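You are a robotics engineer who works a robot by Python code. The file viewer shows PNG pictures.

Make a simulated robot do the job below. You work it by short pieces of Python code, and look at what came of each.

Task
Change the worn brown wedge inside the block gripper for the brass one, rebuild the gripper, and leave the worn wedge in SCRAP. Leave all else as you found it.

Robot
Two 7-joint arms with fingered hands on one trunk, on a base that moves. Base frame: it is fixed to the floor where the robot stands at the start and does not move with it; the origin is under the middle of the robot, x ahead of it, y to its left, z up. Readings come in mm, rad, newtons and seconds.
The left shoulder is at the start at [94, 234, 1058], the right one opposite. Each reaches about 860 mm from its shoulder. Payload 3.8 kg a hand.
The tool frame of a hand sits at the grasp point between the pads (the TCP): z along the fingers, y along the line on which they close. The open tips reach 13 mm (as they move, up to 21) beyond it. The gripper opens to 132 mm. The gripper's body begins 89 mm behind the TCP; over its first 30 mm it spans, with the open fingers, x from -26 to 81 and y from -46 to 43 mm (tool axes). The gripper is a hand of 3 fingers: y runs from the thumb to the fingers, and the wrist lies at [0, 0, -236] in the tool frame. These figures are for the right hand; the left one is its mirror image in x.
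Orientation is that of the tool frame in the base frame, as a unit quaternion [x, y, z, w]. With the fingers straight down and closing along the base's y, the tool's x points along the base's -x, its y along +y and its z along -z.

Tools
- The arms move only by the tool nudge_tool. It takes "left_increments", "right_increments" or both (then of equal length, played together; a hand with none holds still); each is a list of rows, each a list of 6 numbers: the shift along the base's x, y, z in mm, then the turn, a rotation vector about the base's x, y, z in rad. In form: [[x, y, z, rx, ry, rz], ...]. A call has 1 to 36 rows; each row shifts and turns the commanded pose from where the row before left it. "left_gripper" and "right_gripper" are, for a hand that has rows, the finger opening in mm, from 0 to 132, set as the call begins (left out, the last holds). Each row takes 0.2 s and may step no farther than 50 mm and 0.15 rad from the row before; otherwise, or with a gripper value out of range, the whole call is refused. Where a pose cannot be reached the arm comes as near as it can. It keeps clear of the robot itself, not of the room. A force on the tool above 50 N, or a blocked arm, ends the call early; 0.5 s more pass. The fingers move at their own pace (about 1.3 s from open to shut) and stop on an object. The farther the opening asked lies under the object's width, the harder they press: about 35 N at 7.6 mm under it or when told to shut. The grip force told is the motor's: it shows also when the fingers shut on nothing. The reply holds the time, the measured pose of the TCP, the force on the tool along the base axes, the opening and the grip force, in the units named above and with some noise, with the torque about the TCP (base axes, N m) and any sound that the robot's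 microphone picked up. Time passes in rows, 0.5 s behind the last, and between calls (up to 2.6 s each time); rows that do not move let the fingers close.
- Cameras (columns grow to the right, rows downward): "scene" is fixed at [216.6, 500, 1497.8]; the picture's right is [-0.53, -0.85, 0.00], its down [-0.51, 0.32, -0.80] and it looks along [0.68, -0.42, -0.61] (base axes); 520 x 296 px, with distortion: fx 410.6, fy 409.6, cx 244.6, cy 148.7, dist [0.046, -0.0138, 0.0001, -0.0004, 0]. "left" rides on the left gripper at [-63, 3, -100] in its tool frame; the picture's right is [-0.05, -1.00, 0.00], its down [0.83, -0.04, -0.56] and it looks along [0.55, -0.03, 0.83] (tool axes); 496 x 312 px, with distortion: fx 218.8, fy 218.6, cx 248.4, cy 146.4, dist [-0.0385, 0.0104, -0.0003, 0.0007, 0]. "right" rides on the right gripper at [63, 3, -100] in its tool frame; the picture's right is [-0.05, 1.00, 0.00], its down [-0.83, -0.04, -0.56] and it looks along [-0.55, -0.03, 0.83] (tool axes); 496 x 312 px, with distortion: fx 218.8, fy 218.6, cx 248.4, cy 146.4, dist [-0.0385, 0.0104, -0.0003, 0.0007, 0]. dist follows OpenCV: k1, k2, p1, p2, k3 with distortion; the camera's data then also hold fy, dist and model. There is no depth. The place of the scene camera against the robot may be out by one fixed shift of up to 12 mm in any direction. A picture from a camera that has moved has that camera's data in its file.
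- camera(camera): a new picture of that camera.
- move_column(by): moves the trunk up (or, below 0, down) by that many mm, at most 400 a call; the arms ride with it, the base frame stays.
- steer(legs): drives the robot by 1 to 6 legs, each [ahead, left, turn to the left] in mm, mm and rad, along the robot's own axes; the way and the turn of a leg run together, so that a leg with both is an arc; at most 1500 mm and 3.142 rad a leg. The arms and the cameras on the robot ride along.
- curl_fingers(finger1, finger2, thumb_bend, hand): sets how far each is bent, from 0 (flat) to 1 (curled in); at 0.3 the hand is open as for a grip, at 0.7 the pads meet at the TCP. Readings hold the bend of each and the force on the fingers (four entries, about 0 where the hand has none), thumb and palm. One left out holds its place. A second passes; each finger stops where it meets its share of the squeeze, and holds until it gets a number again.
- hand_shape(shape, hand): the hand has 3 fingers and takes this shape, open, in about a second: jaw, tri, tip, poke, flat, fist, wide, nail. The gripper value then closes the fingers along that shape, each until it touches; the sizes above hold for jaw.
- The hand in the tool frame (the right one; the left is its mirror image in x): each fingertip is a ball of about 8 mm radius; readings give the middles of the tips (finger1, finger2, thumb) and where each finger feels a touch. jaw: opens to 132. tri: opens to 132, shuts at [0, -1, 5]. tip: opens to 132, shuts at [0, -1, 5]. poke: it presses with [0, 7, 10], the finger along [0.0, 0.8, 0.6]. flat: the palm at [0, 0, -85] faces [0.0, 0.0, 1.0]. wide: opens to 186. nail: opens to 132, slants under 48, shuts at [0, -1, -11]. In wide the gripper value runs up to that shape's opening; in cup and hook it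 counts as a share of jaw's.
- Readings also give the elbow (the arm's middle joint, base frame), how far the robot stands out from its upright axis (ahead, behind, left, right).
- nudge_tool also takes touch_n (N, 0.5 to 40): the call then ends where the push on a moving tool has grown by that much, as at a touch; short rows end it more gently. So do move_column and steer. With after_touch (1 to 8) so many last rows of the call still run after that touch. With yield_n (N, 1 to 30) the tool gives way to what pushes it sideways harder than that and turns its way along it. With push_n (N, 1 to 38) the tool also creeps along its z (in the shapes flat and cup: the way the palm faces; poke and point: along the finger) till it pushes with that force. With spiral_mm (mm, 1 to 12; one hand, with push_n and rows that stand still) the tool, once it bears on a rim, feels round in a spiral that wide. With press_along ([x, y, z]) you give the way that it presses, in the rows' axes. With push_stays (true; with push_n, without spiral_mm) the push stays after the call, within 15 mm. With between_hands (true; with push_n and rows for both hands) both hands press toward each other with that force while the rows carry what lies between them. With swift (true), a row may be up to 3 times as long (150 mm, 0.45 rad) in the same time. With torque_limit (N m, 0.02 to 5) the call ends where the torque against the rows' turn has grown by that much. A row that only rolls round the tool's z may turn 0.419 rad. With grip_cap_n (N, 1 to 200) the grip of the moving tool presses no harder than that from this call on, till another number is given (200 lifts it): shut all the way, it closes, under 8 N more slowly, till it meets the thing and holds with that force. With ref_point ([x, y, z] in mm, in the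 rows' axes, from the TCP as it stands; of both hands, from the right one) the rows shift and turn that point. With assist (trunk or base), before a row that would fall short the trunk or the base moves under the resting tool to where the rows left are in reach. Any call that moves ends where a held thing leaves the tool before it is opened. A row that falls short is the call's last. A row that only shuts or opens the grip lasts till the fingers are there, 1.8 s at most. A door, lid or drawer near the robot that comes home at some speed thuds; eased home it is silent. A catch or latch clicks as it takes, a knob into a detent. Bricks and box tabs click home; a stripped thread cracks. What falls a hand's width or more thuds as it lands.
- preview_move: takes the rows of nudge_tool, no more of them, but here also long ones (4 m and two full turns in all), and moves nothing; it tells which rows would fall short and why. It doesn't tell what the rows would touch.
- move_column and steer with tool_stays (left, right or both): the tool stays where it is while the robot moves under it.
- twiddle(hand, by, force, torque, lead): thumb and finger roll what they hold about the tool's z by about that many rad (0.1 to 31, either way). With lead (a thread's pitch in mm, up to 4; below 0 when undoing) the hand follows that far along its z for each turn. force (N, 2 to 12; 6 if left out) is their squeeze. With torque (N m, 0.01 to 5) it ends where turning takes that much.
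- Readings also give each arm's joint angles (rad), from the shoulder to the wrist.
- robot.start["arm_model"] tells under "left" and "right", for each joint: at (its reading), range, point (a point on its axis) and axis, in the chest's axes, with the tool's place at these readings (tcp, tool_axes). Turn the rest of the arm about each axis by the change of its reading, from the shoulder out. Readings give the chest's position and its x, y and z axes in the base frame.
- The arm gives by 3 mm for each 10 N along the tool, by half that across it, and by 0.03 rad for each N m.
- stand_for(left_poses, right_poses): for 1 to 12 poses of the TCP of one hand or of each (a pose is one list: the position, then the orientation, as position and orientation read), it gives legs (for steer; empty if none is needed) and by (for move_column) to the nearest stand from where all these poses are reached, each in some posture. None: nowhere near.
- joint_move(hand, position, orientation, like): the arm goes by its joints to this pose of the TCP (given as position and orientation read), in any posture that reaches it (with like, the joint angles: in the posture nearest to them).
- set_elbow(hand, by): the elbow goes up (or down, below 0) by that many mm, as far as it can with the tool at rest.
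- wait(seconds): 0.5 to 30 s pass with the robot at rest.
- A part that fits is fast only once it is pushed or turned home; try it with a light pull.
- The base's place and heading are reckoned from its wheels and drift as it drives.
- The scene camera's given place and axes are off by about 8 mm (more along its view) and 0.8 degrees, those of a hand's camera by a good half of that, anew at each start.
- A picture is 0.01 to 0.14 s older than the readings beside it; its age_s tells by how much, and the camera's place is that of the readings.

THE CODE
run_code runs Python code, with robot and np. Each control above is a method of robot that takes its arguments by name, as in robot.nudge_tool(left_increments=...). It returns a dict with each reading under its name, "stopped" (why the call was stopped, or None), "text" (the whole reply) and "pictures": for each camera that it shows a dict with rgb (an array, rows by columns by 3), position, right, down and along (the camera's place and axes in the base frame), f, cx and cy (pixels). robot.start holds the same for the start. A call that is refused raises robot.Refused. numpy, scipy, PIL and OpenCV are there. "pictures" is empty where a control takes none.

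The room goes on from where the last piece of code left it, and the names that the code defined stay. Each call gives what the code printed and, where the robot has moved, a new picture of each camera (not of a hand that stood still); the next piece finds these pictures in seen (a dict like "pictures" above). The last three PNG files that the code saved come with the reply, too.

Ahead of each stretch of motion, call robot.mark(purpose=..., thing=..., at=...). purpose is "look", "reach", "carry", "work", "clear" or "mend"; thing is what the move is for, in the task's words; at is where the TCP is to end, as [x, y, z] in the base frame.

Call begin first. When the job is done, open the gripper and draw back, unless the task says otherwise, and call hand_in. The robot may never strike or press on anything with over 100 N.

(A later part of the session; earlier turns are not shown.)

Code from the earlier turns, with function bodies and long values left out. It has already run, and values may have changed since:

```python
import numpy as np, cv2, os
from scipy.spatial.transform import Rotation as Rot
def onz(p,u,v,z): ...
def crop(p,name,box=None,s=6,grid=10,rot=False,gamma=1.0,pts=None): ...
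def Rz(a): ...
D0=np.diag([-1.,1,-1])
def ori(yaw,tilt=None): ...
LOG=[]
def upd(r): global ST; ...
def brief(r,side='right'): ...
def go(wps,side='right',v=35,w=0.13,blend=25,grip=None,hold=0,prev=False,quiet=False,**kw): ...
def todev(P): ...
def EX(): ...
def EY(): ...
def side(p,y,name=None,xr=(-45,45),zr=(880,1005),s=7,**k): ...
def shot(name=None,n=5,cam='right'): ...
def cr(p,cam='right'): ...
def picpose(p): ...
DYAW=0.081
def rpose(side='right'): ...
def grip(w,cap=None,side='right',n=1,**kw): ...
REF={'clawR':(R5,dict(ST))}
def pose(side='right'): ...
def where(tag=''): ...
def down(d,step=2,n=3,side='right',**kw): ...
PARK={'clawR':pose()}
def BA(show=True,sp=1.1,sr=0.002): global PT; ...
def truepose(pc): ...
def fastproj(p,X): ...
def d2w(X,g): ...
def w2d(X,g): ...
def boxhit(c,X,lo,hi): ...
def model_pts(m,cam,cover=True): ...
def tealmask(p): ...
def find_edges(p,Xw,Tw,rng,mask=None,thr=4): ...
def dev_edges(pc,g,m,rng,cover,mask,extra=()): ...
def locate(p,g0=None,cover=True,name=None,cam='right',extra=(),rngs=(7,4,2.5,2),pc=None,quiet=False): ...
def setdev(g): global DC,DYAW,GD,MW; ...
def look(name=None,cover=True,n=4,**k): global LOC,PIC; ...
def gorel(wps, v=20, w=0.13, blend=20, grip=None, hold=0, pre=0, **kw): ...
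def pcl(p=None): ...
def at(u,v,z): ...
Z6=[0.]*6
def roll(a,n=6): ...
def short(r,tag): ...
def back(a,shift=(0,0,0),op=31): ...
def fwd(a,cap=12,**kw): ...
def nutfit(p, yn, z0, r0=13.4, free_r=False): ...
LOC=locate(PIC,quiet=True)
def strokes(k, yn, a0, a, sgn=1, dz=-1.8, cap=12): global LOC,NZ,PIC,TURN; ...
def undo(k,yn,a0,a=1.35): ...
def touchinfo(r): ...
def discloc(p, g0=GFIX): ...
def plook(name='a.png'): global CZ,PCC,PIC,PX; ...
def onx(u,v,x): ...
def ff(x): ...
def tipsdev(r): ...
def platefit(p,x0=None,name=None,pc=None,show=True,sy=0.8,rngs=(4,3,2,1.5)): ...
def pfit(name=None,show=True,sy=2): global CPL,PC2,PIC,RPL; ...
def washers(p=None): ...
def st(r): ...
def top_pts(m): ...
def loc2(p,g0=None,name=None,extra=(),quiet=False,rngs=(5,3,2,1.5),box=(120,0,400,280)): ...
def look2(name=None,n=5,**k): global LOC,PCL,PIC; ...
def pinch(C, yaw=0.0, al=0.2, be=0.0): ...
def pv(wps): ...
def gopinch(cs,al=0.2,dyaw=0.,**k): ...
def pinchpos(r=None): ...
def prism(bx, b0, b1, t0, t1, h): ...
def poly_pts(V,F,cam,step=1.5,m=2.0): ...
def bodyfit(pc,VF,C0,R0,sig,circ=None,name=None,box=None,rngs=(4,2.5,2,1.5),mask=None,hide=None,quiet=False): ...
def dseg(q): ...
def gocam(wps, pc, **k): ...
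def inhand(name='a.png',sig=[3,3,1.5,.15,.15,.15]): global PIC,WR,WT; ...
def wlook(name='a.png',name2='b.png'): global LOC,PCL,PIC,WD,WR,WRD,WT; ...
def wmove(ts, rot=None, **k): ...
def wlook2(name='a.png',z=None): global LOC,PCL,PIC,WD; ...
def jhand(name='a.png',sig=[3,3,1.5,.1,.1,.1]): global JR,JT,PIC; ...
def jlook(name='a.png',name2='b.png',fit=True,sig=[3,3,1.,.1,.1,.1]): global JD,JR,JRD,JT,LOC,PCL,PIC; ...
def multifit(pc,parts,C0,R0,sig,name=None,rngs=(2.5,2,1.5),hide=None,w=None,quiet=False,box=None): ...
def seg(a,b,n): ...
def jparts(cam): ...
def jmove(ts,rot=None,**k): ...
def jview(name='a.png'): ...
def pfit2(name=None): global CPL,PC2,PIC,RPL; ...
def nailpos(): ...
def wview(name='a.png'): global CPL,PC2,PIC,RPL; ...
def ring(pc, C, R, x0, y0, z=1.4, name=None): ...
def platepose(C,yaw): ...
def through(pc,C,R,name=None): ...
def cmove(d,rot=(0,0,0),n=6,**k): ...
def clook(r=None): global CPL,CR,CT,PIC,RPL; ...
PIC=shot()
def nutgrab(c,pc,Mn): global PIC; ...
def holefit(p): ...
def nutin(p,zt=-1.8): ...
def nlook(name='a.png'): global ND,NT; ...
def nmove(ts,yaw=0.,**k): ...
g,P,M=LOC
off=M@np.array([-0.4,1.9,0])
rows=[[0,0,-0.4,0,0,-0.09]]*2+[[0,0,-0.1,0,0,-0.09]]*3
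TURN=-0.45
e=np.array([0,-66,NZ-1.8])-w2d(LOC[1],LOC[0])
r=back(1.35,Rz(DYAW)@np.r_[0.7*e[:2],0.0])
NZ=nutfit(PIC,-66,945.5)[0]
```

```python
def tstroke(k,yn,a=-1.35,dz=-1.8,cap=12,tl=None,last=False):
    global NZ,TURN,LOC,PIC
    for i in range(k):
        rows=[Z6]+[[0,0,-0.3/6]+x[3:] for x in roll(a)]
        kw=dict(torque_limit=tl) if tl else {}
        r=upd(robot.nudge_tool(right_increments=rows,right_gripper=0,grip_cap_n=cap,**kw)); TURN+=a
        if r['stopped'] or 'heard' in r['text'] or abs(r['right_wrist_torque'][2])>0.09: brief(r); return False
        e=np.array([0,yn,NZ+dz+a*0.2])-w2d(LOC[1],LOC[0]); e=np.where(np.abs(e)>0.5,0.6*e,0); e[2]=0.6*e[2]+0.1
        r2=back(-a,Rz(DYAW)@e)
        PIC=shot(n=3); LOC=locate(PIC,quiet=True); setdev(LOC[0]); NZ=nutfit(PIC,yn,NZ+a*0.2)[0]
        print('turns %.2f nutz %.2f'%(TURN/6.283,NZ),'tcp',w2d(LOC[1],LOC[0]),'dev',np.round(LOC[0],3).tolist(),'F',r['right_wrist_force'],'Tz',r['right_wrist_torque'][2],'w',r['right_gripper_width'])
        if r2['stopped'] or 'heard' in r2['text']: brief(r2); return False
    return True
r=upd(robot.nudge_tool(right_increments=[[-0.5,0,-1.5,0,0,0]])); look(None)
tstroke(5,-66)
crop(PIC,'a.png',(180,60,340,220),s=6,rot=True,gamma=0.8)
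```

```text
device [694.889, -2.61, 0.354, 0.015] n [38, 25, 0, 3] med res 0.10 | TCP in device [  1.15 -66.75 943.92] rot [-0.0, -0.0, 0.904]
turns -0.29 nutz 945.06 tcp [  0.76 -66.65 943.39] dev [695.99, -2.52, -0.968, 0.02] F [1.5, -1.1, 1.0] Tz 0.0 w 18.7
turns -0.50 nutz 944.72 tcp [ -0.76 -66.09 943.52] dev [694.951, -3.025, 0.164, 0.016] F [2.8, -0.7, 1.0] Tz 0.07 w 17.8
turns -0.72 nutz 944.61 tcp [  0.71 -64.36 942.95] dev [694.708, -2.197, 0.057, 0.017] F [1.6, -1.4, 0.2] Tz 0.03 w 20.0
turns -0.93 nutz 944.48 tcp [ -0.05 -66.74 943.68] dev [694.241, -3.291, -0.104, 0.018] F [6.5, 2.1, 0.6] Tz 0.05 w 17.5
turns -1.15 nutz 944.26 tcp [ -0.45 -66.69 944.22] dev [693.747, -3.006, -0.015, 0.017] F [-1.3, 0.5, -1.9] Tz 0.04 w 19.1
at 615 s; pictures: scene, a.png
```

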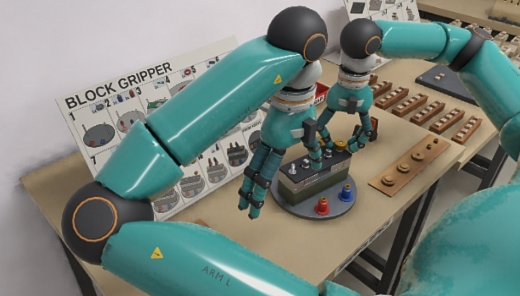

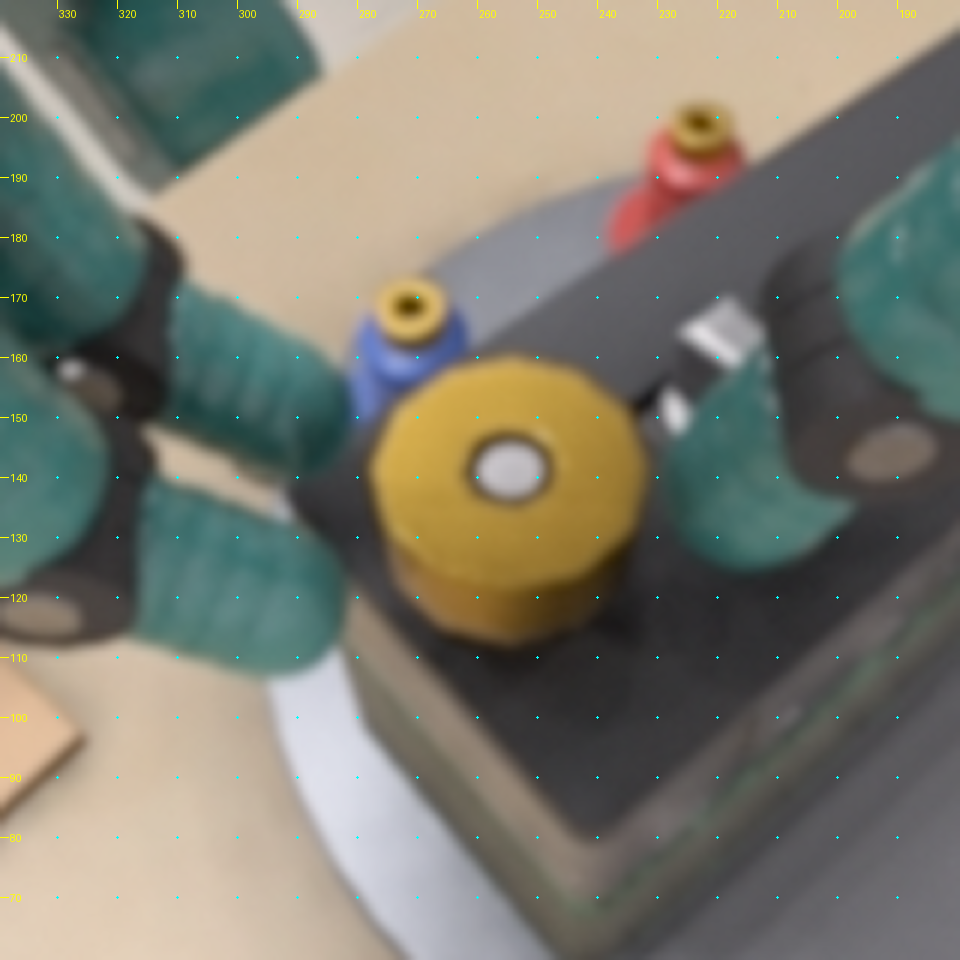

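```python
tstroke(9,-66)
crop(PIC,'a.png',(180,60,340,220),s=6,rot=True,gamma=0.8)
```

```text
turns -1.36 nutz 944.16 tcp [ -0.12 -65.95 943.61] dev [694.775, -3.196, 0.181, 0.017] F [2.3, 1.0, 0.1] Tz 0.02 w 18.1
turns -1.58 nutz 943.93 tcp [ -0.09 -65.68 942.82] dev [695.644, -4.278, -0.477, 0.017] F [1.2, 1.5, -0.4] Tz 0.03 w 18.3
turns -1.79 nutz 943.39 tcp [  0.   -64.59 942.31] dev [694.568, -1.77, -1.053, 0.017] F [2.1, -0.6, 0.7] Tz 0.01 w 17.3
turns -2.01 nutz 943.39 tcp [ -0.55 -66.68 942.37] dev [695.313, -2.729, 1.109, 0.016] F [3.5, 1.6, 0.5] Tz 0.01 w 18.0
turns -2.22 nutz 942.94 tcp [ -0.22 -66.45 941.61] dev [694.946, -0.994, 0.405, 0.018] F [1.0, 2.4, 0.3] Tz 0.0 w 19.5
turns -2.44 nutz 942.84 tcp [ -0.25 -66.62 941.25] dev [694.4, -2.917, -0.211, 0.017] F [2.1, -0.9, 0.1] Tz 0.04 w 17.4
turns -2.65 nutz 942.53 tcp [ -0.66 -66.   941.73] dev [695.17, -1.749, 0.448, 0.015] F [1.8, -0.6, 0.2] Tz 0.04 w 19.0
turns -2.86 nutz 942.42 tcp [  0.84 -65.11 942.29] dev [695.295, -3.925, -1.283, 0.017] F [0.3, 0.5, 0.6] Tz 0.01 w 19.2
turns -3.08 nutz 941.89 tcp [  1.1  -67.35 939.77] dev [694.299, -3.207, -0.005, 0.018] F [2.4, -2.1, 1.0] Tz 0.05 w 17.2
at 661 s; pictures: scene, right, a.png
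```

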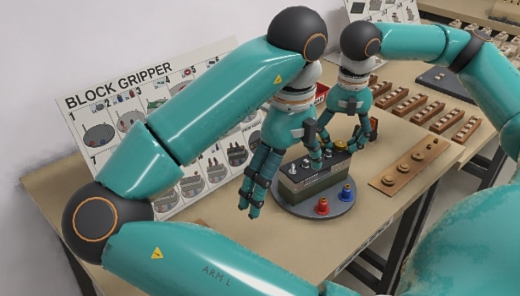

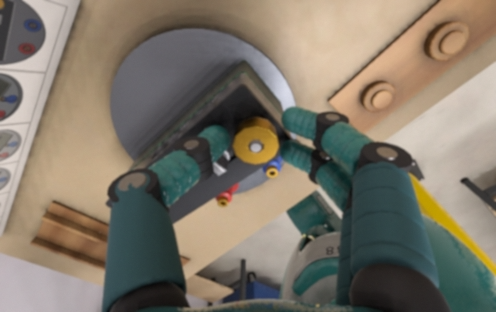

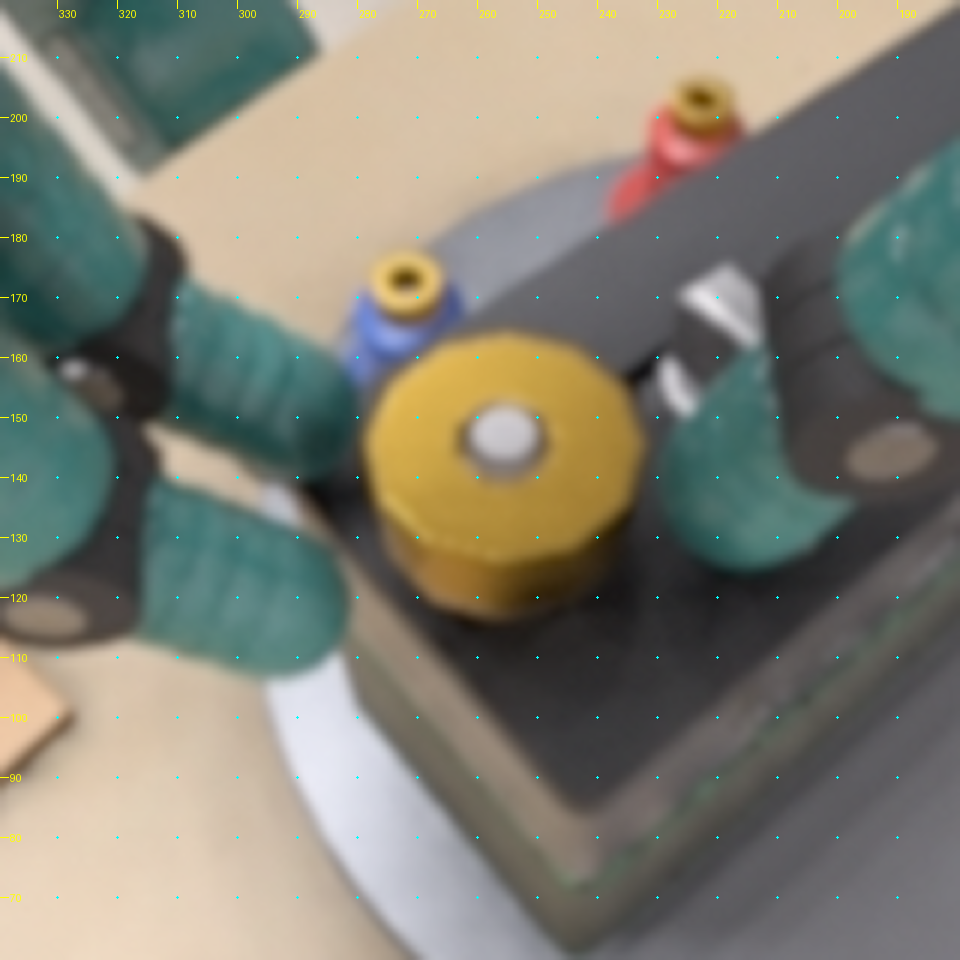

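```python
for i,r in enumerate(LOG):
    if r.get('right_shape')=='tip' and r['time_s']<330 and (abs(r['right_wrist_torque'][2])>0.06 or r['stopped']):
        M=Rot.from_quat(r['right_orientation']).as_matrix(); yaw=Rot.from_matrix(M@D0.T).as_euler('zyx')[0]
        ex=[l for l in r['text'].split('\n') if l.strip() and not l.startswith(('time_s','left_','right_','trunk travel','robot x','stands out','chest ','right joints','stops so'))]
        print(i,r['time_s'],r['right_position'],round(yaw,2),'T',r['right_wrist_torque'],'F',r['right_wrist_force'],'w',r['right_gripper_width'],r['right_gripper_force'],ex)
for k in ['nutR_on','nutL_tight','nutL_on']:
    p,L=REF[k]; sv=LOC; LOC=L
    try: print(k,nutfit(p,-66 if 'R' in k else 66,941), w2d(L[1],L[0]))
    except Exception as e: print(k,e)
    LOC=sv
```

```text
20 69.1 [704.6, -67.9, 940.0] -0.32 T [0.01, -0.02, -0.05] F [2.2, -3.9, -0.6] w 25.7 8.5 ['fingers rolled: -0.925', 'strokes: 2', 'stopped: the grip shut on nothing']
32 98.5 [694.5, -68.2, 939.0] 2.47 T [-0.01, 0.02, -0.09] F [0.4, 1.3, -0.4] w 13.5 8.4 []
73 202.9 [747.5, -134.2, 853.6] 1.6 T [-0.02, 0.0, 0.01] F [-0.9, -0.9, 0.8] w 17.1 8.5 ["stopped in row 7 (right hand): the force on the tool changed by as much as was asked; the commanded pose now lies on the row's line, as far along as the tool got"]
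92 249.1 [692.4, 64.5, 942.4] 2.11 T [-0.02, -0.01, -0.08] F [1.4, 2.4, -0.2] w 19.2 11.7 []
94 254.2 [692.0, 64.7, 942.1] 2.11 T [0.0, 0.0, -0.08] F [0.1, 0.6, 0.3] w 18.7 8.7 []
123 329.6 [814.7, -129.7, 854.3] 1.59 T [0.03, 0.01, 0.02] F [-0.4, 0.5, 0.1] w 16.9 9.7 ["stopped in row 9 (right hand): the force on the tool changed by as much as was asked; the commanded pose now lies on the row's line, as far along as the tool got"]
nutR_on [945.27  13.4 ] [  0.85 -66.58 944.09]
nutL_tight [940.74  13.4 ] [ -0.1   66.31 939.89]
nutL_on [944.48  13.4 ] [  1.22  65.66 943.57]
at 661 s; pictures: none, as the robot has not moved
```

```python
def tstroke2(yn,a=-1.35,dz=-1.8,cap=14,tl=0.15,n=12):
    global NZ,TURN,LOC,PIC
    r0=upd(robot.nudge_tool(right_increments=[Z6],right_gripper=0,grip_cap_n=cap))
    y0=Rot.from_matrix(Rot.from_quat(r0['right_orientation']).as_matrix()@D0.T).as_euler('zyx')[0]
    rows=[[0,0,-0.25/n]+x[3:] for x in roll(a,n)]
    r=upd(robot.nudge_tool(right_increments=rows,torque_limit=tl))
    y1=Rot.from_matrix(Rot.from_quat(r['right_orientation']).as_matrix()@D0.T).as_euler('zyx')[0]
    TURN+=y1-y0; print('rolled',y1-y0,'Tz0',r0['right_wrist_torque'][2])
    if r['stopped'] or 'heard' in r['text'] or abs(r['right_wrist_torque'][2])>0.1: brief(r); return False
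    e=np.array([0,yn,NZ+dz+a*0.2])-w2d(LOC[1],LOC[0]); e=np.where(np.abs(e)>0.5,0.6*e,0); e[2]=0.6*e[2]+0.1
    r2=back(-a,Rz(DYAW)@e)
    PIC=shot(n=3); LOC=locate(PIC,quiet=True); setdev(LOC[0]); NZ=nutfit(PIC,yn,NZ+a*0.2)[0]
    print('turns %.2f nutz %.2f'%(TURN/6.283,NZ),'tcp',w2d(LOC[1],LOC[0]),'dev',np.round(LOC[0],3).tolist(),'F',r['right_wrist_force'],'Tz',r['right_wrist_torque'][2],'w',r['right_gripper_width'])
    return True
ok=tstroke(2,-66,tl=0.15)
for i in range(4):
    if not ok: break
    ok=tstroke2(-66)
look(None); print(nutfit(PIC,-66,941))
crop(PIC,'a.png',(180,60,340,220),s=6,rot=True,gamma=0.8)
```

```text
turns -3.29 nutz 941.81 tcp [ -0.26 -66.13 940.22] dev [695.044, -3.131, 0.079, 0.017] F [-1.8, -2.5, 0.3] Tz -0.01 w 18.8
turns -3.51 nutz 941.41 tcp [ -0.54 -65.66 940.11] dev [694.926, -2.998, 0.151, 0.018] F [0.3, -3.9, 0.7] Tz 0.02 w 16.6
rolled -1.3519013137208409 Tz0 0.02
turns -3.72 nutz 941.34 tcp [  0.69 -65.37 940.6 ] dev [694.101, -2.842, -1.244, 0.018] F [4.1, 1.9, 0.1] Tz 0.03 w 17.9
rolled -1.3482485297666456 Tz0 0.02
turns -3.94 nutz 940.94 tcp [ -1.5  -66.08 940.46] dev [694.652, -3.545, -0.17, 0.017] F [6.1, -0.7, -0.1] Tz 0.02 w 18.5
rolled -1.3519024391195722 Tz0 -0.01
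turns -4.15 nutz 940.63 tcp [  0.32 -66.14 939.61] dev [694.461, -2.804, -0.09, 0.016] F [3.3, 0.9, 0.4] Tz 0.03 w 17.1
rolled -1.3563333182677197 Tz0 0.06
turns -4.37 nutz 940.63 tcp [ -0.36 -65.76 939.92] dev [694.79, -2.245, -0.338, 0.018] F [3.3, -0.8, -0.2] Tz 0.05 w 19.6
device [694.787, -2.254, -0.344, 0.018] n [37, 25, 0, 3] med res 0.11 | TCP in device [ -0.37 -65.75 939.93] rot [-0.002, -0.0, 0.904]
[940.65  13.4 ]
at 699 s; pictures: scene, a.png
```

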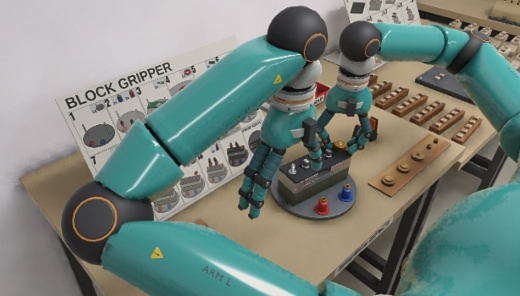

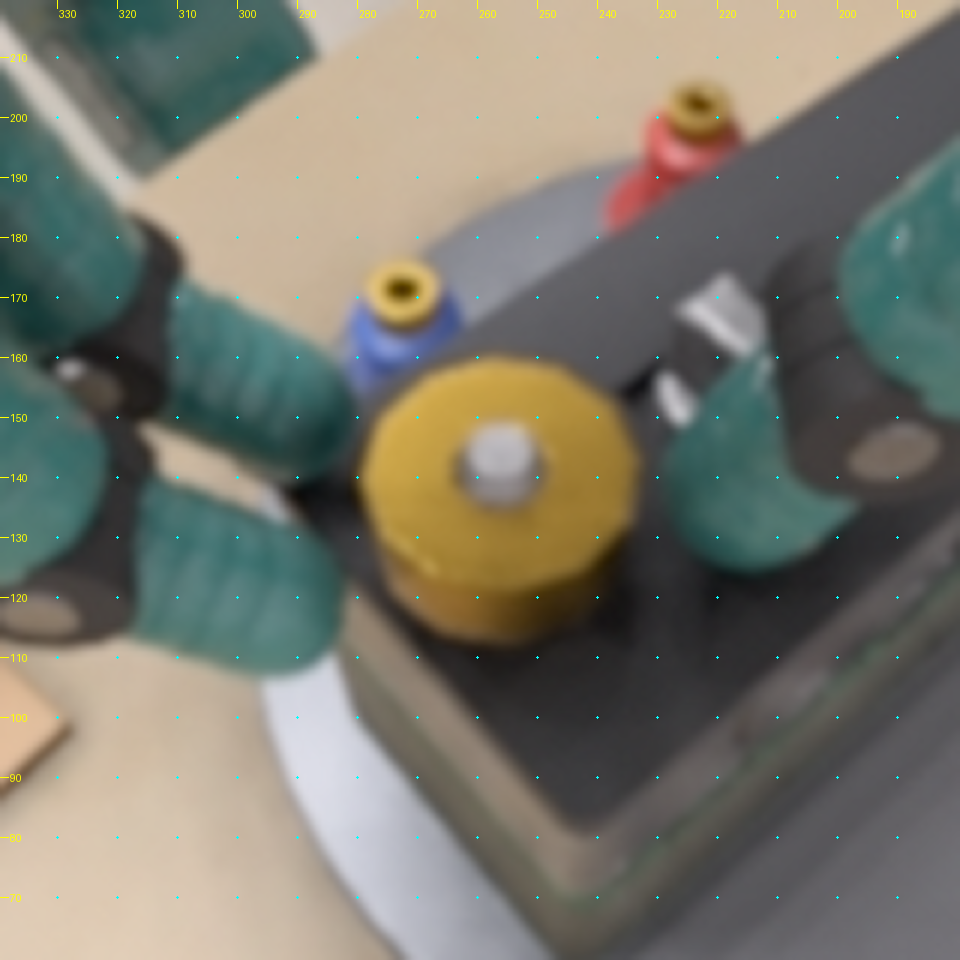

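```python
P_before=PIC
ok=tstroke2(-66,cap=18,tl=0.13)
look(None); print(nutfit(PIC,-66,941))
crop(PIC,'a.png',(180,60,340,220),s=6,rot=True,gamma=0.8)
```

```text
rolled -1.0444783082726987 Tz0 -0.01
t 704.0 stop stopped in row 10 (right hand): the torque grew by the amount asked; the commanded pose is now the measured one pos [695.9 -67.1 938.5] yaw,ry,rx [1.443, 0.003, -0.003] F [0.3, -0.6, 0.7] Tq [0.01, 0.04, 0.08] w 20.0 gf 17.9 ff [11.2, 9.2, 0.0, 0.0, 16.0, 0.0]
   >> right joints allow a turn about the tool's z of: [4.538, -1.396]
   >> stops so far: 1, the hardest at 76 N
   >> stopped in row 10 (right hand): the torque grew by the amount asked; the commanded pose is now the measured one
device [696.283, -1.825, -0.913, 0.019] n [23, 50, 3, 12] med res 0.06 | TCP in device [  0.14 -65.97 938.73] rot [-0.004, 0.005, -0.149]
[940.32  13.4 ]
at 704 s; pictures: scene, right, a.png
```

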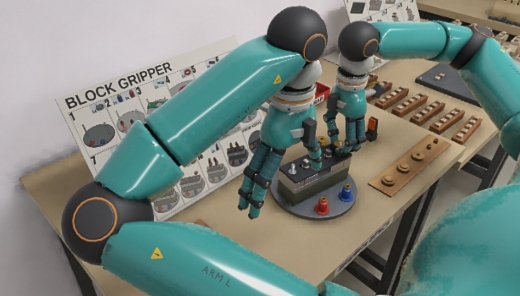

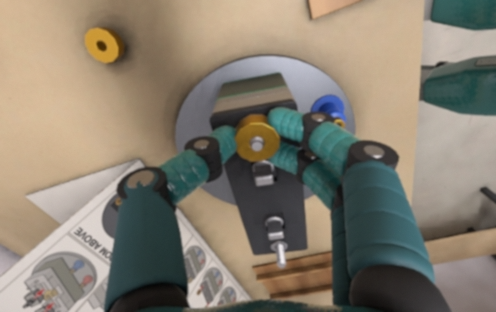

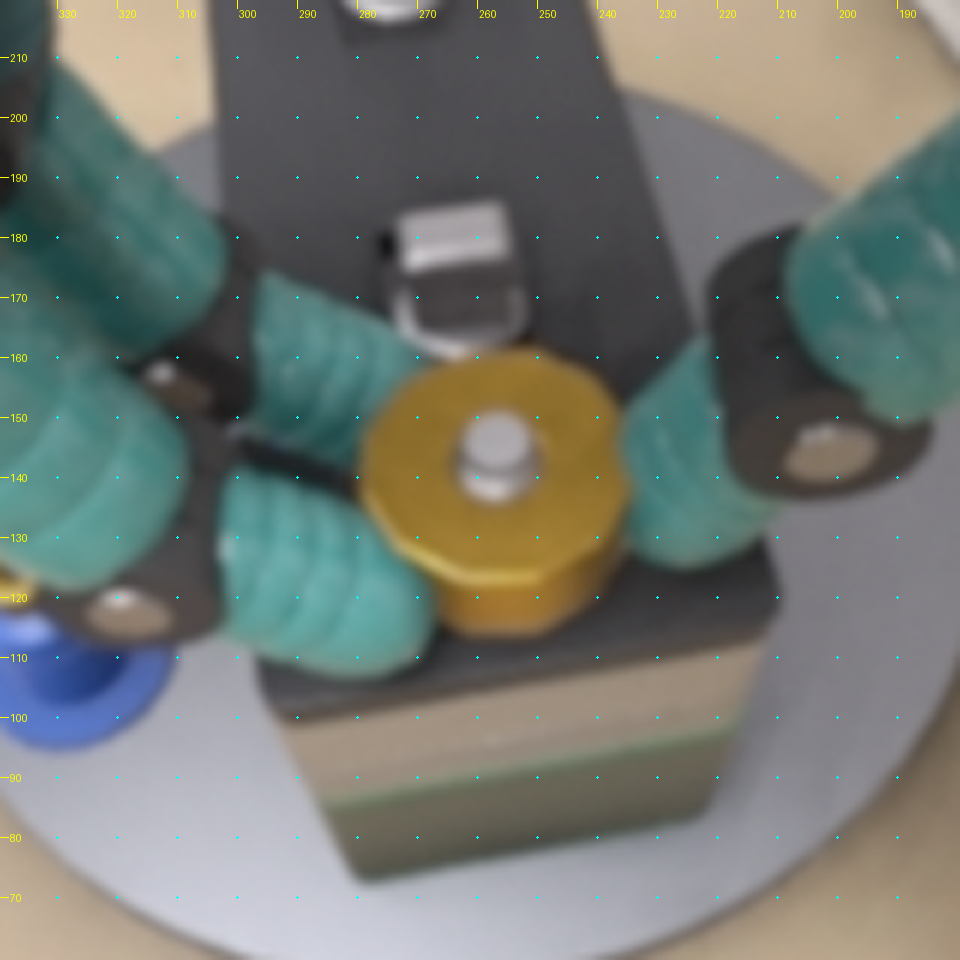

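```python
PB=PIC
r=upd(robot.nudge_tool(right_increments=[[0,0,0,0,0,-0.025]]*10,torque_limit=0.12)); brief(r)
look(None); print(nutfit(PIC,-66,941))
crop(PIC,'a.png',(180,60,340,220),s=6,rot=True,gamma=0.8)
```

```text
t 706.8 stop stopped in row 7 (right hand): the torque grew by the amount asked; the commanded pose is now the measured one pos [696.  -67.3 938.6] yaw,ry,rx [1.307, 0.006, -0.005] F [0.6, -0.3, 0.9] Tq [0.01, -0.01, 0.15] w 20.0 gf 17.7 ff [11.8, 8.5, 0.0, 0.0, 14.7, 0.1]
   >> right joints allow a turn about the tool's z of: [4.538, -1.571]
   >> stops so far: 1, the hardest at 76 N
   >> stopped in row 7 (right hand): the torque grew by the amount asked; the commanded pose is now the measured one
device [696.702, -2.719, -0.021, 0.016] n [30, 45, 3, 14] med res 0.11 | TCP in device [  0.32 -66.13 938.64] rot [-0.005, 0.007, -0.284]
[940.34  13.4 ]
at 707 s; pictures: scene, right, a.png
```

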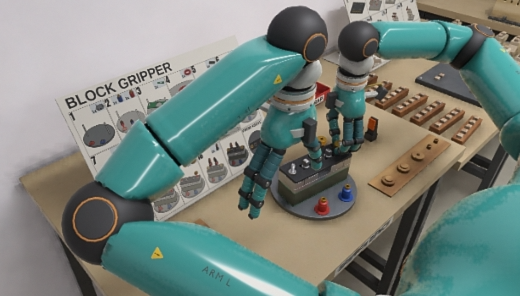

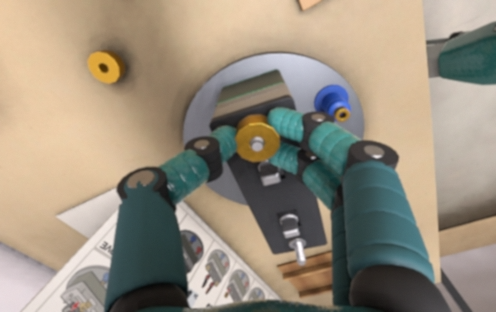

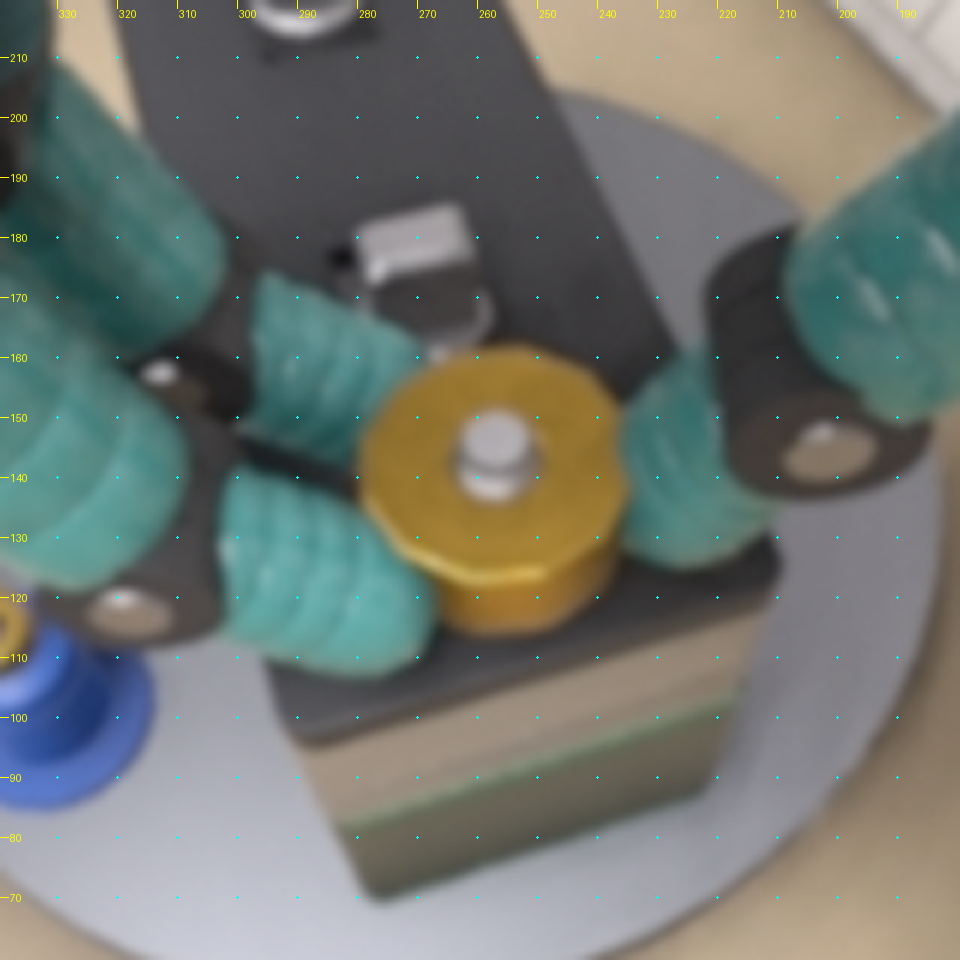

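```python
r=upd(robot.nudge_tool(right_increments=[[0,0,0,0,0,-0.02]]*6,torque_limit=0.11)); brief(r)
look(None); print(nutfit(PIC,-66,941))
crop(PIC,'a.png',(180,60,340,220),s=6,rot=True,gamma=0.8)
REF['nutR_tight2']=(PIC,LOC)
pc=cr(PIC)
# left nut on the bench
a=PIC['rgbf']; yel=((a[...,0]+a[...,1])/2-a[...,2]>75)&(a[...,0]>140); yel[:,150:]=False; yel[150:]=False
v,u=np.nonzero(yel); print(u.mean(),v.mean(),len(u))
crop(PIC,'b.png',(u.mean()-30,v.mean()-30,u.mean()+30,v.mean()+30),s=12,grid=5)
```

```text
t 709.0 stop None pos [696.  -67.6 938.4] yaw,ry,rx [1.184, 0.008, -0.006] F [-1.3, -2.0, 0.3] Tq [0.0, 0.02, 0.21] w 20.1 gf 17.8 ff [13.3, 7.8, 0.0, 0.0, 14.5, 0.1]
   >> right joints allow a turn about the tool's z of: [4.363, -1.745]
   >> stops so far: 1, the hardest at 76 N
device [695.873, -2.794, 0.358, 0.016] n [36, 32, 0, 14] med res 0.11 | TCP in device [  0.42 -66.2  937.96] rot [-0.006, 0.009, -0.403]
[940.14  13.39]
107.20739549839229 85.04501607717042 622
at 709 s; pictures: scene, right, a.png, b.png
```

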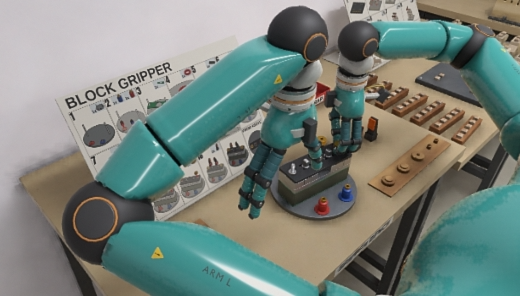

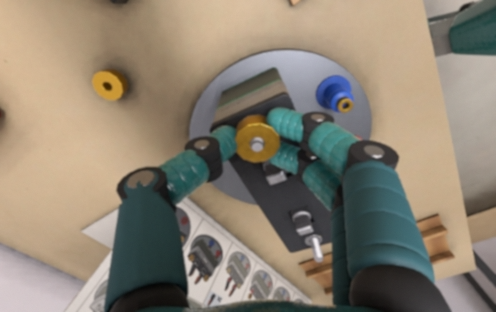

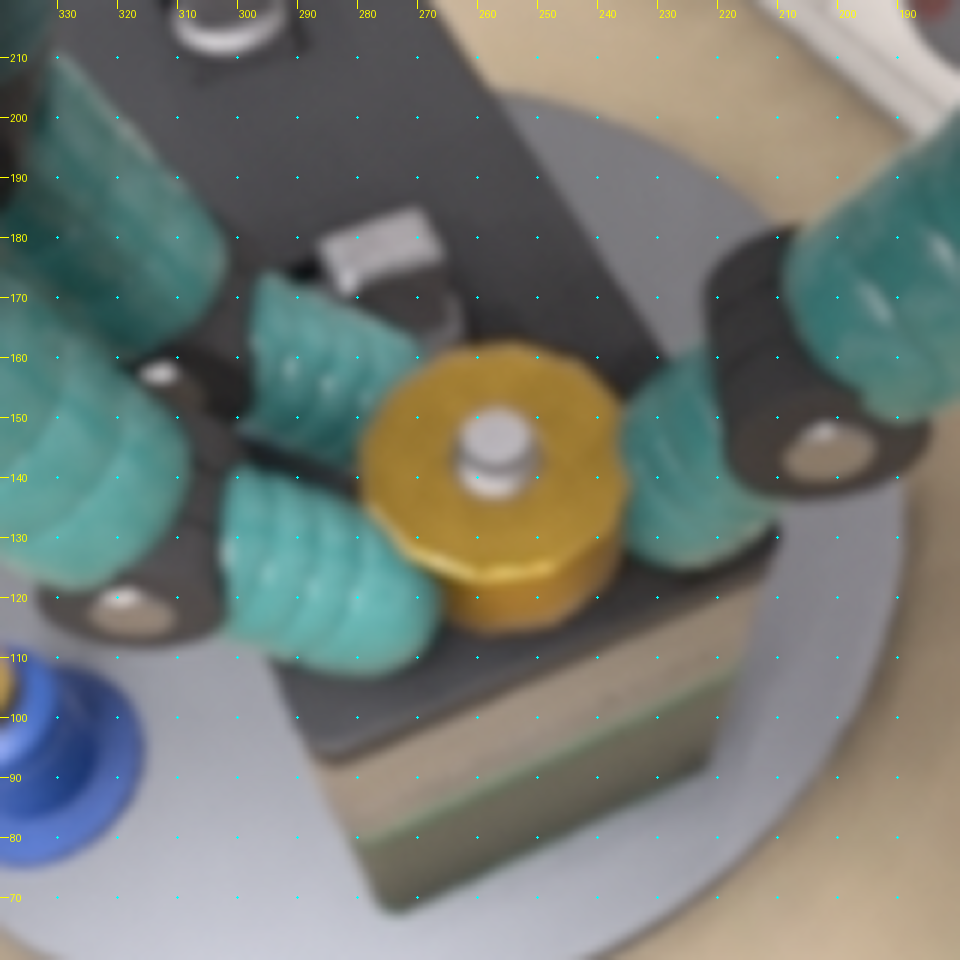

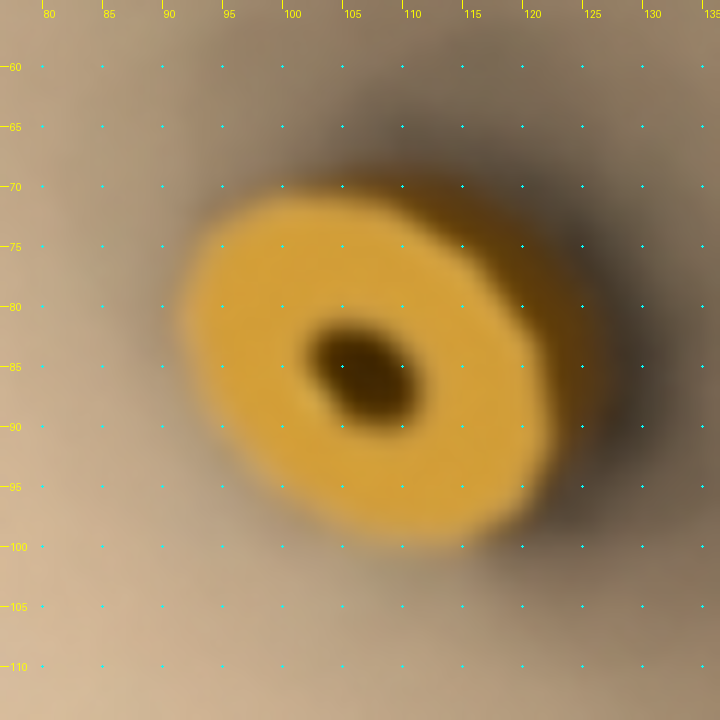

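```python
c=onz(pc,106.9,86.1,856.); print(c, PARK['nutL'][0])
Mn=PARK['nutL'][1]
P0,M0=pose()
robot.mark(purpose='clear',thing='right thumb nut',at=[696,-68,970])
tgt=np.r_[c[:2]-(Mn@[-0.4,1.9,0])[:2]*0.5,878.]
wps=[(P0+[0,0,32],M0),(np.array([760,-105,965.]),Mn),(np.r_[tgt[:2],925.],Mn),(tgt,Mn)]
r=upd(robot.nudge_tool(right_increments=[Z6],right_gripper=38)); brief(r)
robot.mark(purpose='reach',thing='left thumb nut',at=[float(x) for x in np.r_[tgt[:2],855]])
r=go(wps,v=25,blend=20)
PIC=shot(); pc=cr(PIC); crop(PIC,'a.png',(200,60,320,190),s=6,rot=True)
print(truepose(pc)[0])
```

```text
[ 813.9  -130.48  856.  ] [ 815.87 -130.05  854.72]
t 710.1 stop None pos [695.5 -66.5 938.8] yaw,ry,rx [1.179, 0.008, -0.003] F [0.4, 0.0, 0.0] Tq [0.03, -0.01, -0.01] w 39.2 gf 0.1 ff [0.0, 0.1, 0.1, 0.1, 0.0, 0.1]
   >> right joints allow a turn about the tool's z of: [4.363, -1.745]
   >> stops so far: 1, the hardest at 76 N
t 712.7 stop None pos [ 813.8 -129.3  877. ] yaw,ry,rx [1.591, -0.001, 0.001] F [0.6, 1.1, -0.2] Tq [0.01, 0.0, -0.04] w 39.0 gf 0.1 ff [0.0, 0.0, 0.0, 0.0, 0.0, 0.0]
   >> right joints allow a turn about the tool's z of: [5.061, -0.873]
   >> stops so far: 1, the hardest at 76 N
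[ 816.35 -131.01  877.26]
at 713 s; pictures: scene, right, a.png
```

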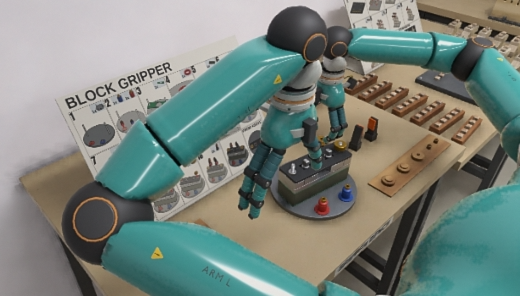

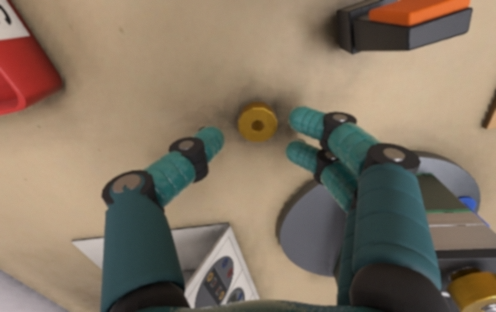

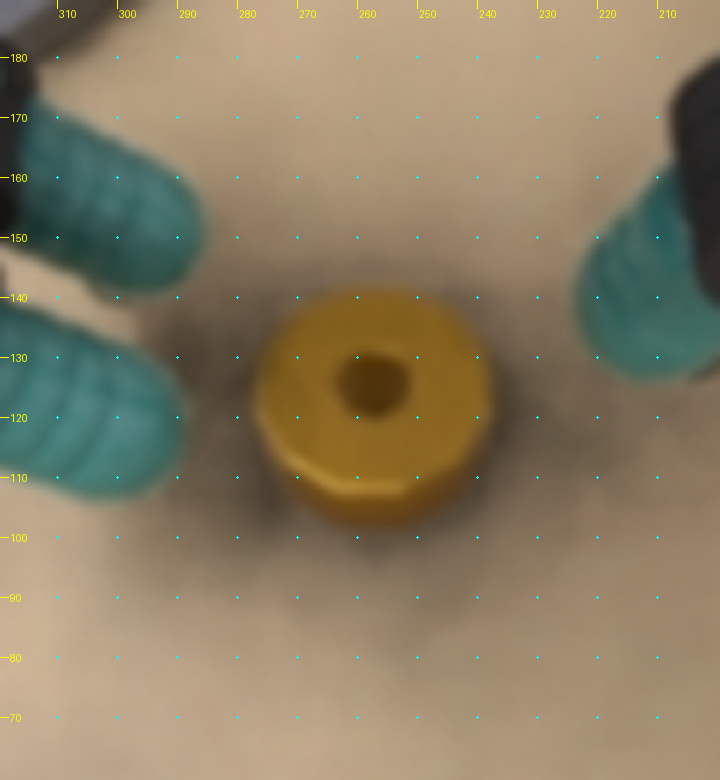

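```python
c=onz(pc,257.3,125.6,856.); print(c, truepose(pc)[0])
nutgrab(c,pc,Mn)
NT,uv=nutin(PIC); print(NT,uv)
```

```text
[ 814.53 -129.95  856.  ] [ 816.35 -131.01  877.26]
t 714.2 stop None pos [ 812.  -130.5  854.8] yaw,ry,rx [1.591, -0.001, 0.001] F [-0.5, 0.1, -0.2] Tq [-0.03, 0.01, -0.01] w 39.0 gf 0.0 ff [0.0, 0.1, 0.0, 0.0, 0.0, 0.0]
   >> right joints allow a turn about the tool's z of: [5.061, -0.873]
   >> stops so far: 1, the hardest at 76 N
t 715.9 stop None pos [ 812.  -130.5  854.8] yaw,ry,rx [1.591, -0.001, 0.001] F [-0.8, 0.9, 0.6] Tq [-0.02, 0.02, 0.01] w 18.9 gf 8.9 ff [3.4, 3.3, 0.0, 0.0, 6.9, 0.1]
   >> right joints allow a turn about the tool's z of: [5.061, -0.873]
   >> stops so far: 1, the hardest at 76 N
   tips [[11.7, 16.3, 4.8], [-11.8, 17.2, 4.2], [0.1, -18.4, 3.6]]
[[7.4, 12.2, 4.8], [-7.4, 11.7, 5.4], [0.1, -11.0, 3.8]]
[-0.28  1.46 -1.8 ] [257.81 143.21]
at 716 s; pictures: scene, right, a.png, b.png
```

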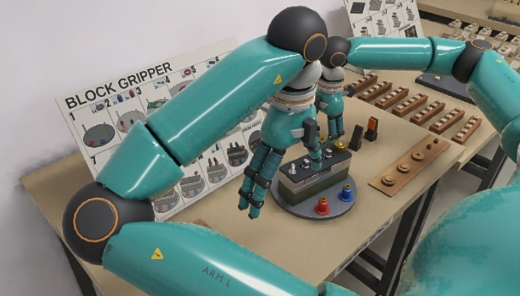

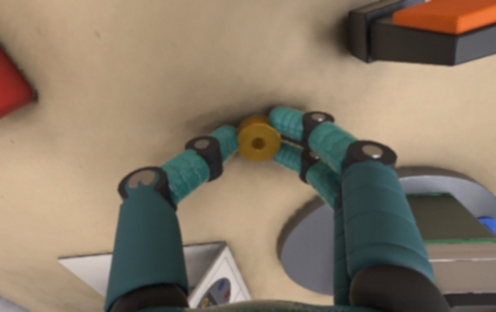

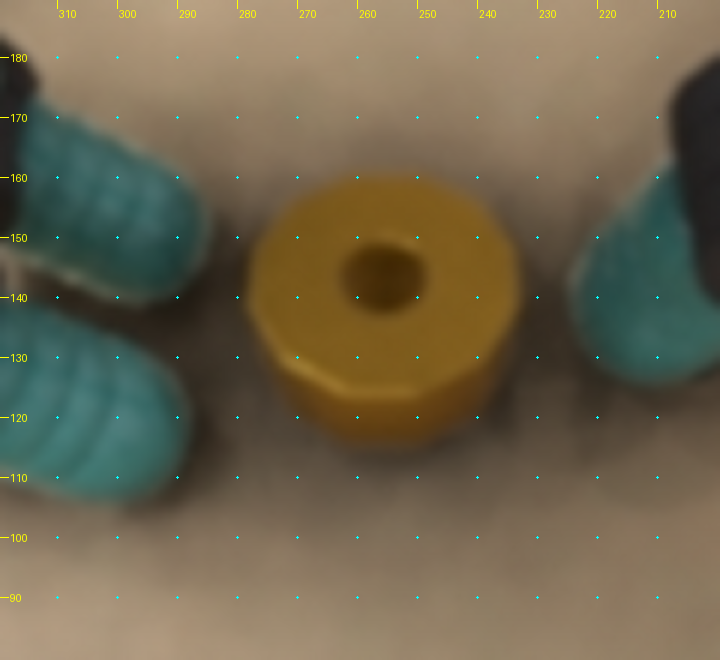

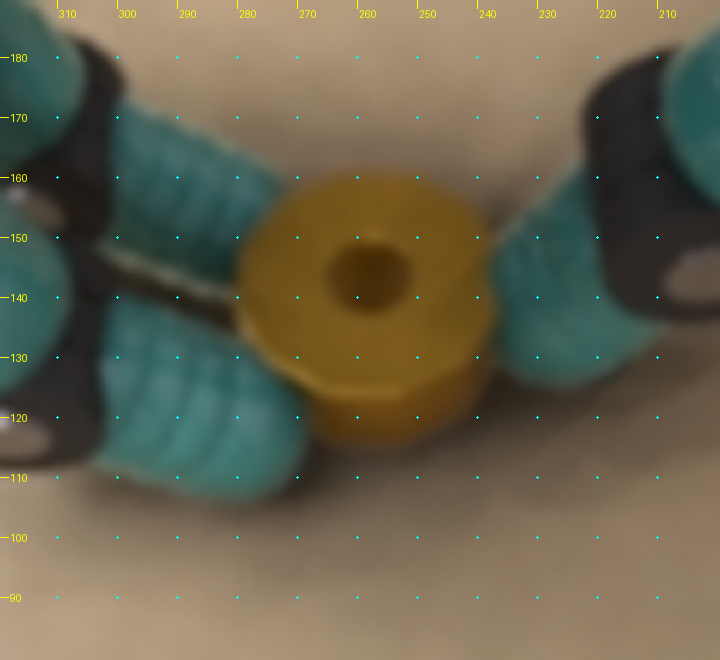

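```python
pc=cr(PIC)
print(onz(pc,227,242,840.),onz(pc,250,298,840.),onz(pc,60,259,840.))
p=cr(REF['nutR_tight2'][0])
for uv in [(300,298),(270,270),(185,202),(83,231)]: print(uv,onz(p,*uv,840.))
for r in LOG[118:126]: print(r['time_s'],r['right_position'])
```

```text
[842.6   -5.43 840.  ] [822.66 123.12 840.  ] [1032.06   29.06  840.  ]
(300, 298) [792.29 397.05 840.  ]
(270, 270) [807.47 257.47 840.  ]
(185, 202) [847.    38.57 840.  ]
(83, 231) [1033.33   28.08  840.  ]
316.8 [692.3, 65.1, 943.9]
319.4 [692.5, 64.7, 944.6]
322.0 [693.1, 64.2, 944.4]
324.7 [691.4, 63.4, 962.8]
327.3 [816.1, -131.2, 862.7]
329.6 [814.7, -129.7, 854.3]
331.1 [814.1, -130.3, 853.4]
333.1 [693.8, -67.4, 972.2]
at 716 s; pictures: none, as the robot has not moved
```

```python
g=REF['nutR_tight2'][1][0].copy(); g[:2]=[694.8,-2.7]; g[2]=0
M1=ori(np.pi/2+g[3]+0.45)
tgt=d2w(np.array([-0.5,66,953.]),g)-M1@(NT+[0,0,16.2])
robot.mark(purpose='carry',thing='left thumb nut',at=[float(x) for x in tgt-[0,0,23]])
P0,M0=pose()
r=go([(P0+[0,0,50],M0),(np.array([765,-70,978.]),ori(np.pi/2+0.2)),(tgt+[8,-12,14],M1),(tgt,M1)],v=28,blend=25)
setdev(g); nlook('a.png')
crop(PIC,'b.png',(130,0,390,260),s=4,rot=True,gamma=0.8)
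```

```text
t 719.0 stop None pos [694.3  66.7 967.5] yaw,ry,rx [2.032, 0.004, 0.005] F [0.5, 0.3, 0.0] Tq [0.01, -0.02, 0.01] w 18.9 gf 8.4 ff [3.2, 3.2, 0.0, 0.0, 6.7, 0.1]
   >> right joints allow a turn about the tool's z of: [5.411, -1.047]
   >> stops so far: 1, the hardest at 76 N
device [693.918, -1.244, -0.023, 0.016] n [29, 18, 2, 0] med res 0.18 | TCP in device [  1.88  67.08 968.81] rot [0.004, 0.005, 0.442]
   nut bottom centre in device [  0.26  66.6  954.41] in tool [-0.2   1.61 -1.79] [258.05 143.07]
at 719 s; pictures: scene, right, a.png, b.png
```

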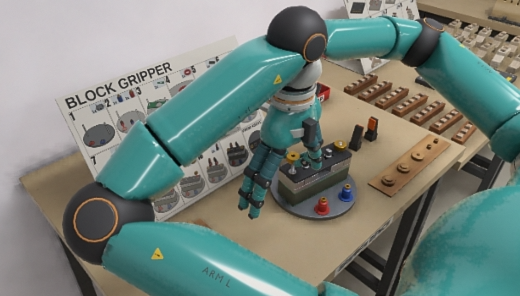

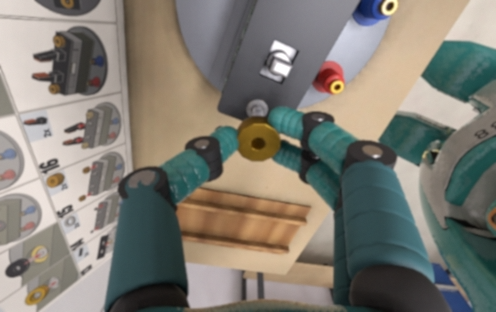

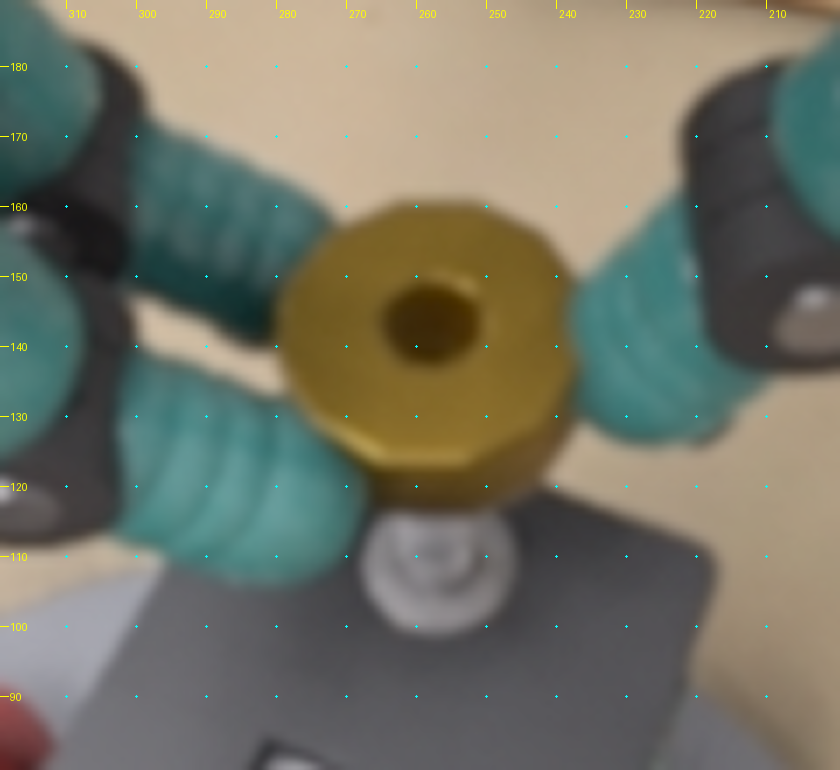

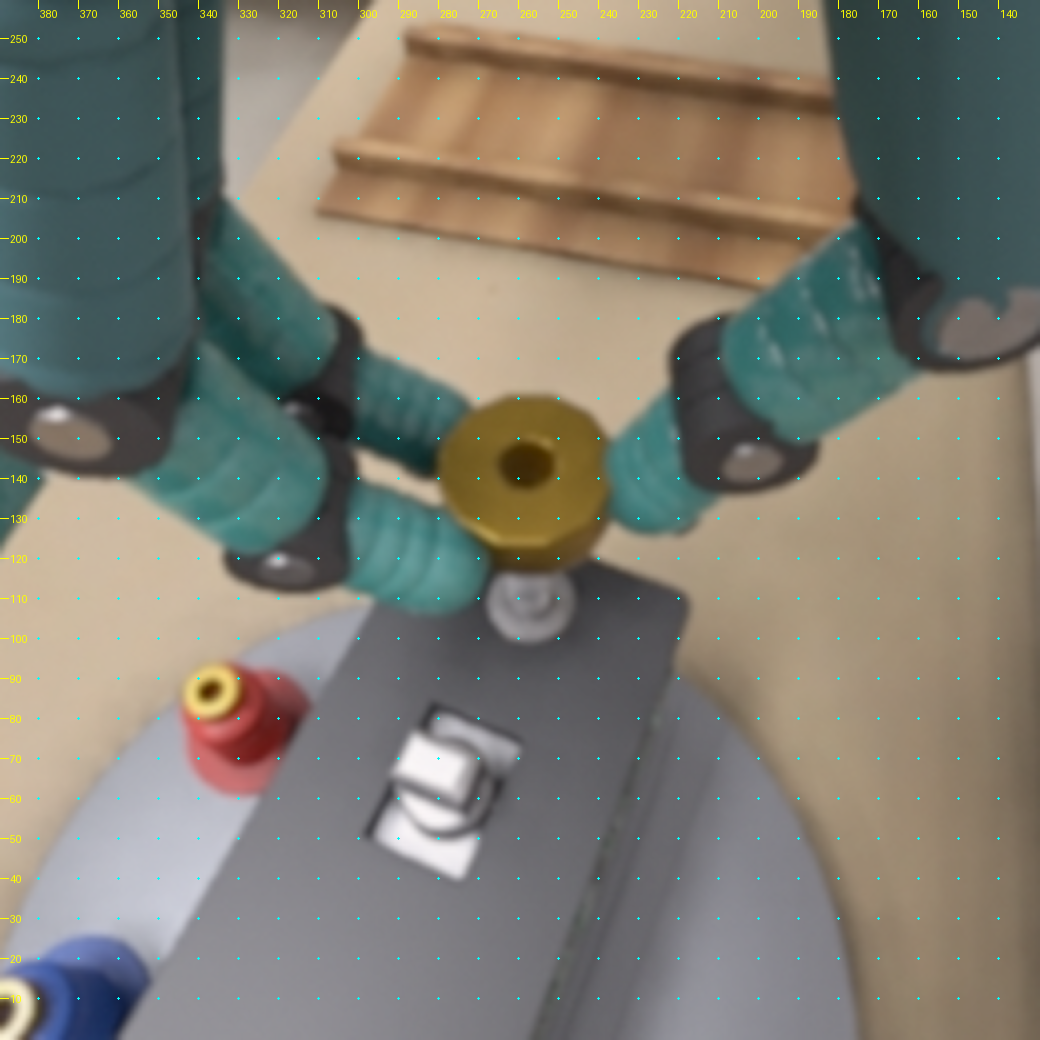

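```python
pc=cr(PIC); print('washer',w2d(onz(pc,256.8,109.3,924.3),LOC[0]))
r=nmove([(-0.8,65.7,948)],yaw=0.45,v=5)
nlook('a.png')
```

```text
washer [ -0.12  65.96 924.32]
t 719.9 stop None pos [691.5  65.1 960.5] yaw,ry,rx [2.041, -0.001, 0.002] F [-0.9, 0.2, 0.4] Tq [0.01, -0.01, 0.0] w 18.9 gf 8.1 ff [3.4, 3.2, 0.0, 0.0, 6.7, 0.1]
   >> right joints allow a turn about the tool's z of: [5.411, -1.047]
   >> stops so far: 1, the hardest at 76 N
device [694.672, -2.253, -0.448, 0.017] n [28, 18, 2, 0] med res 0.14 | TCP in device [  0.    66.27 961.78] rot [-0.001, 0.002, 0.451]
   nut bottom centre in device [ -1.47  65.77 947.38] in tool [-0.21  1.51 -1.8 ] [257.9 143.1]
at 720 s; pictures: scene, right, a.png
```

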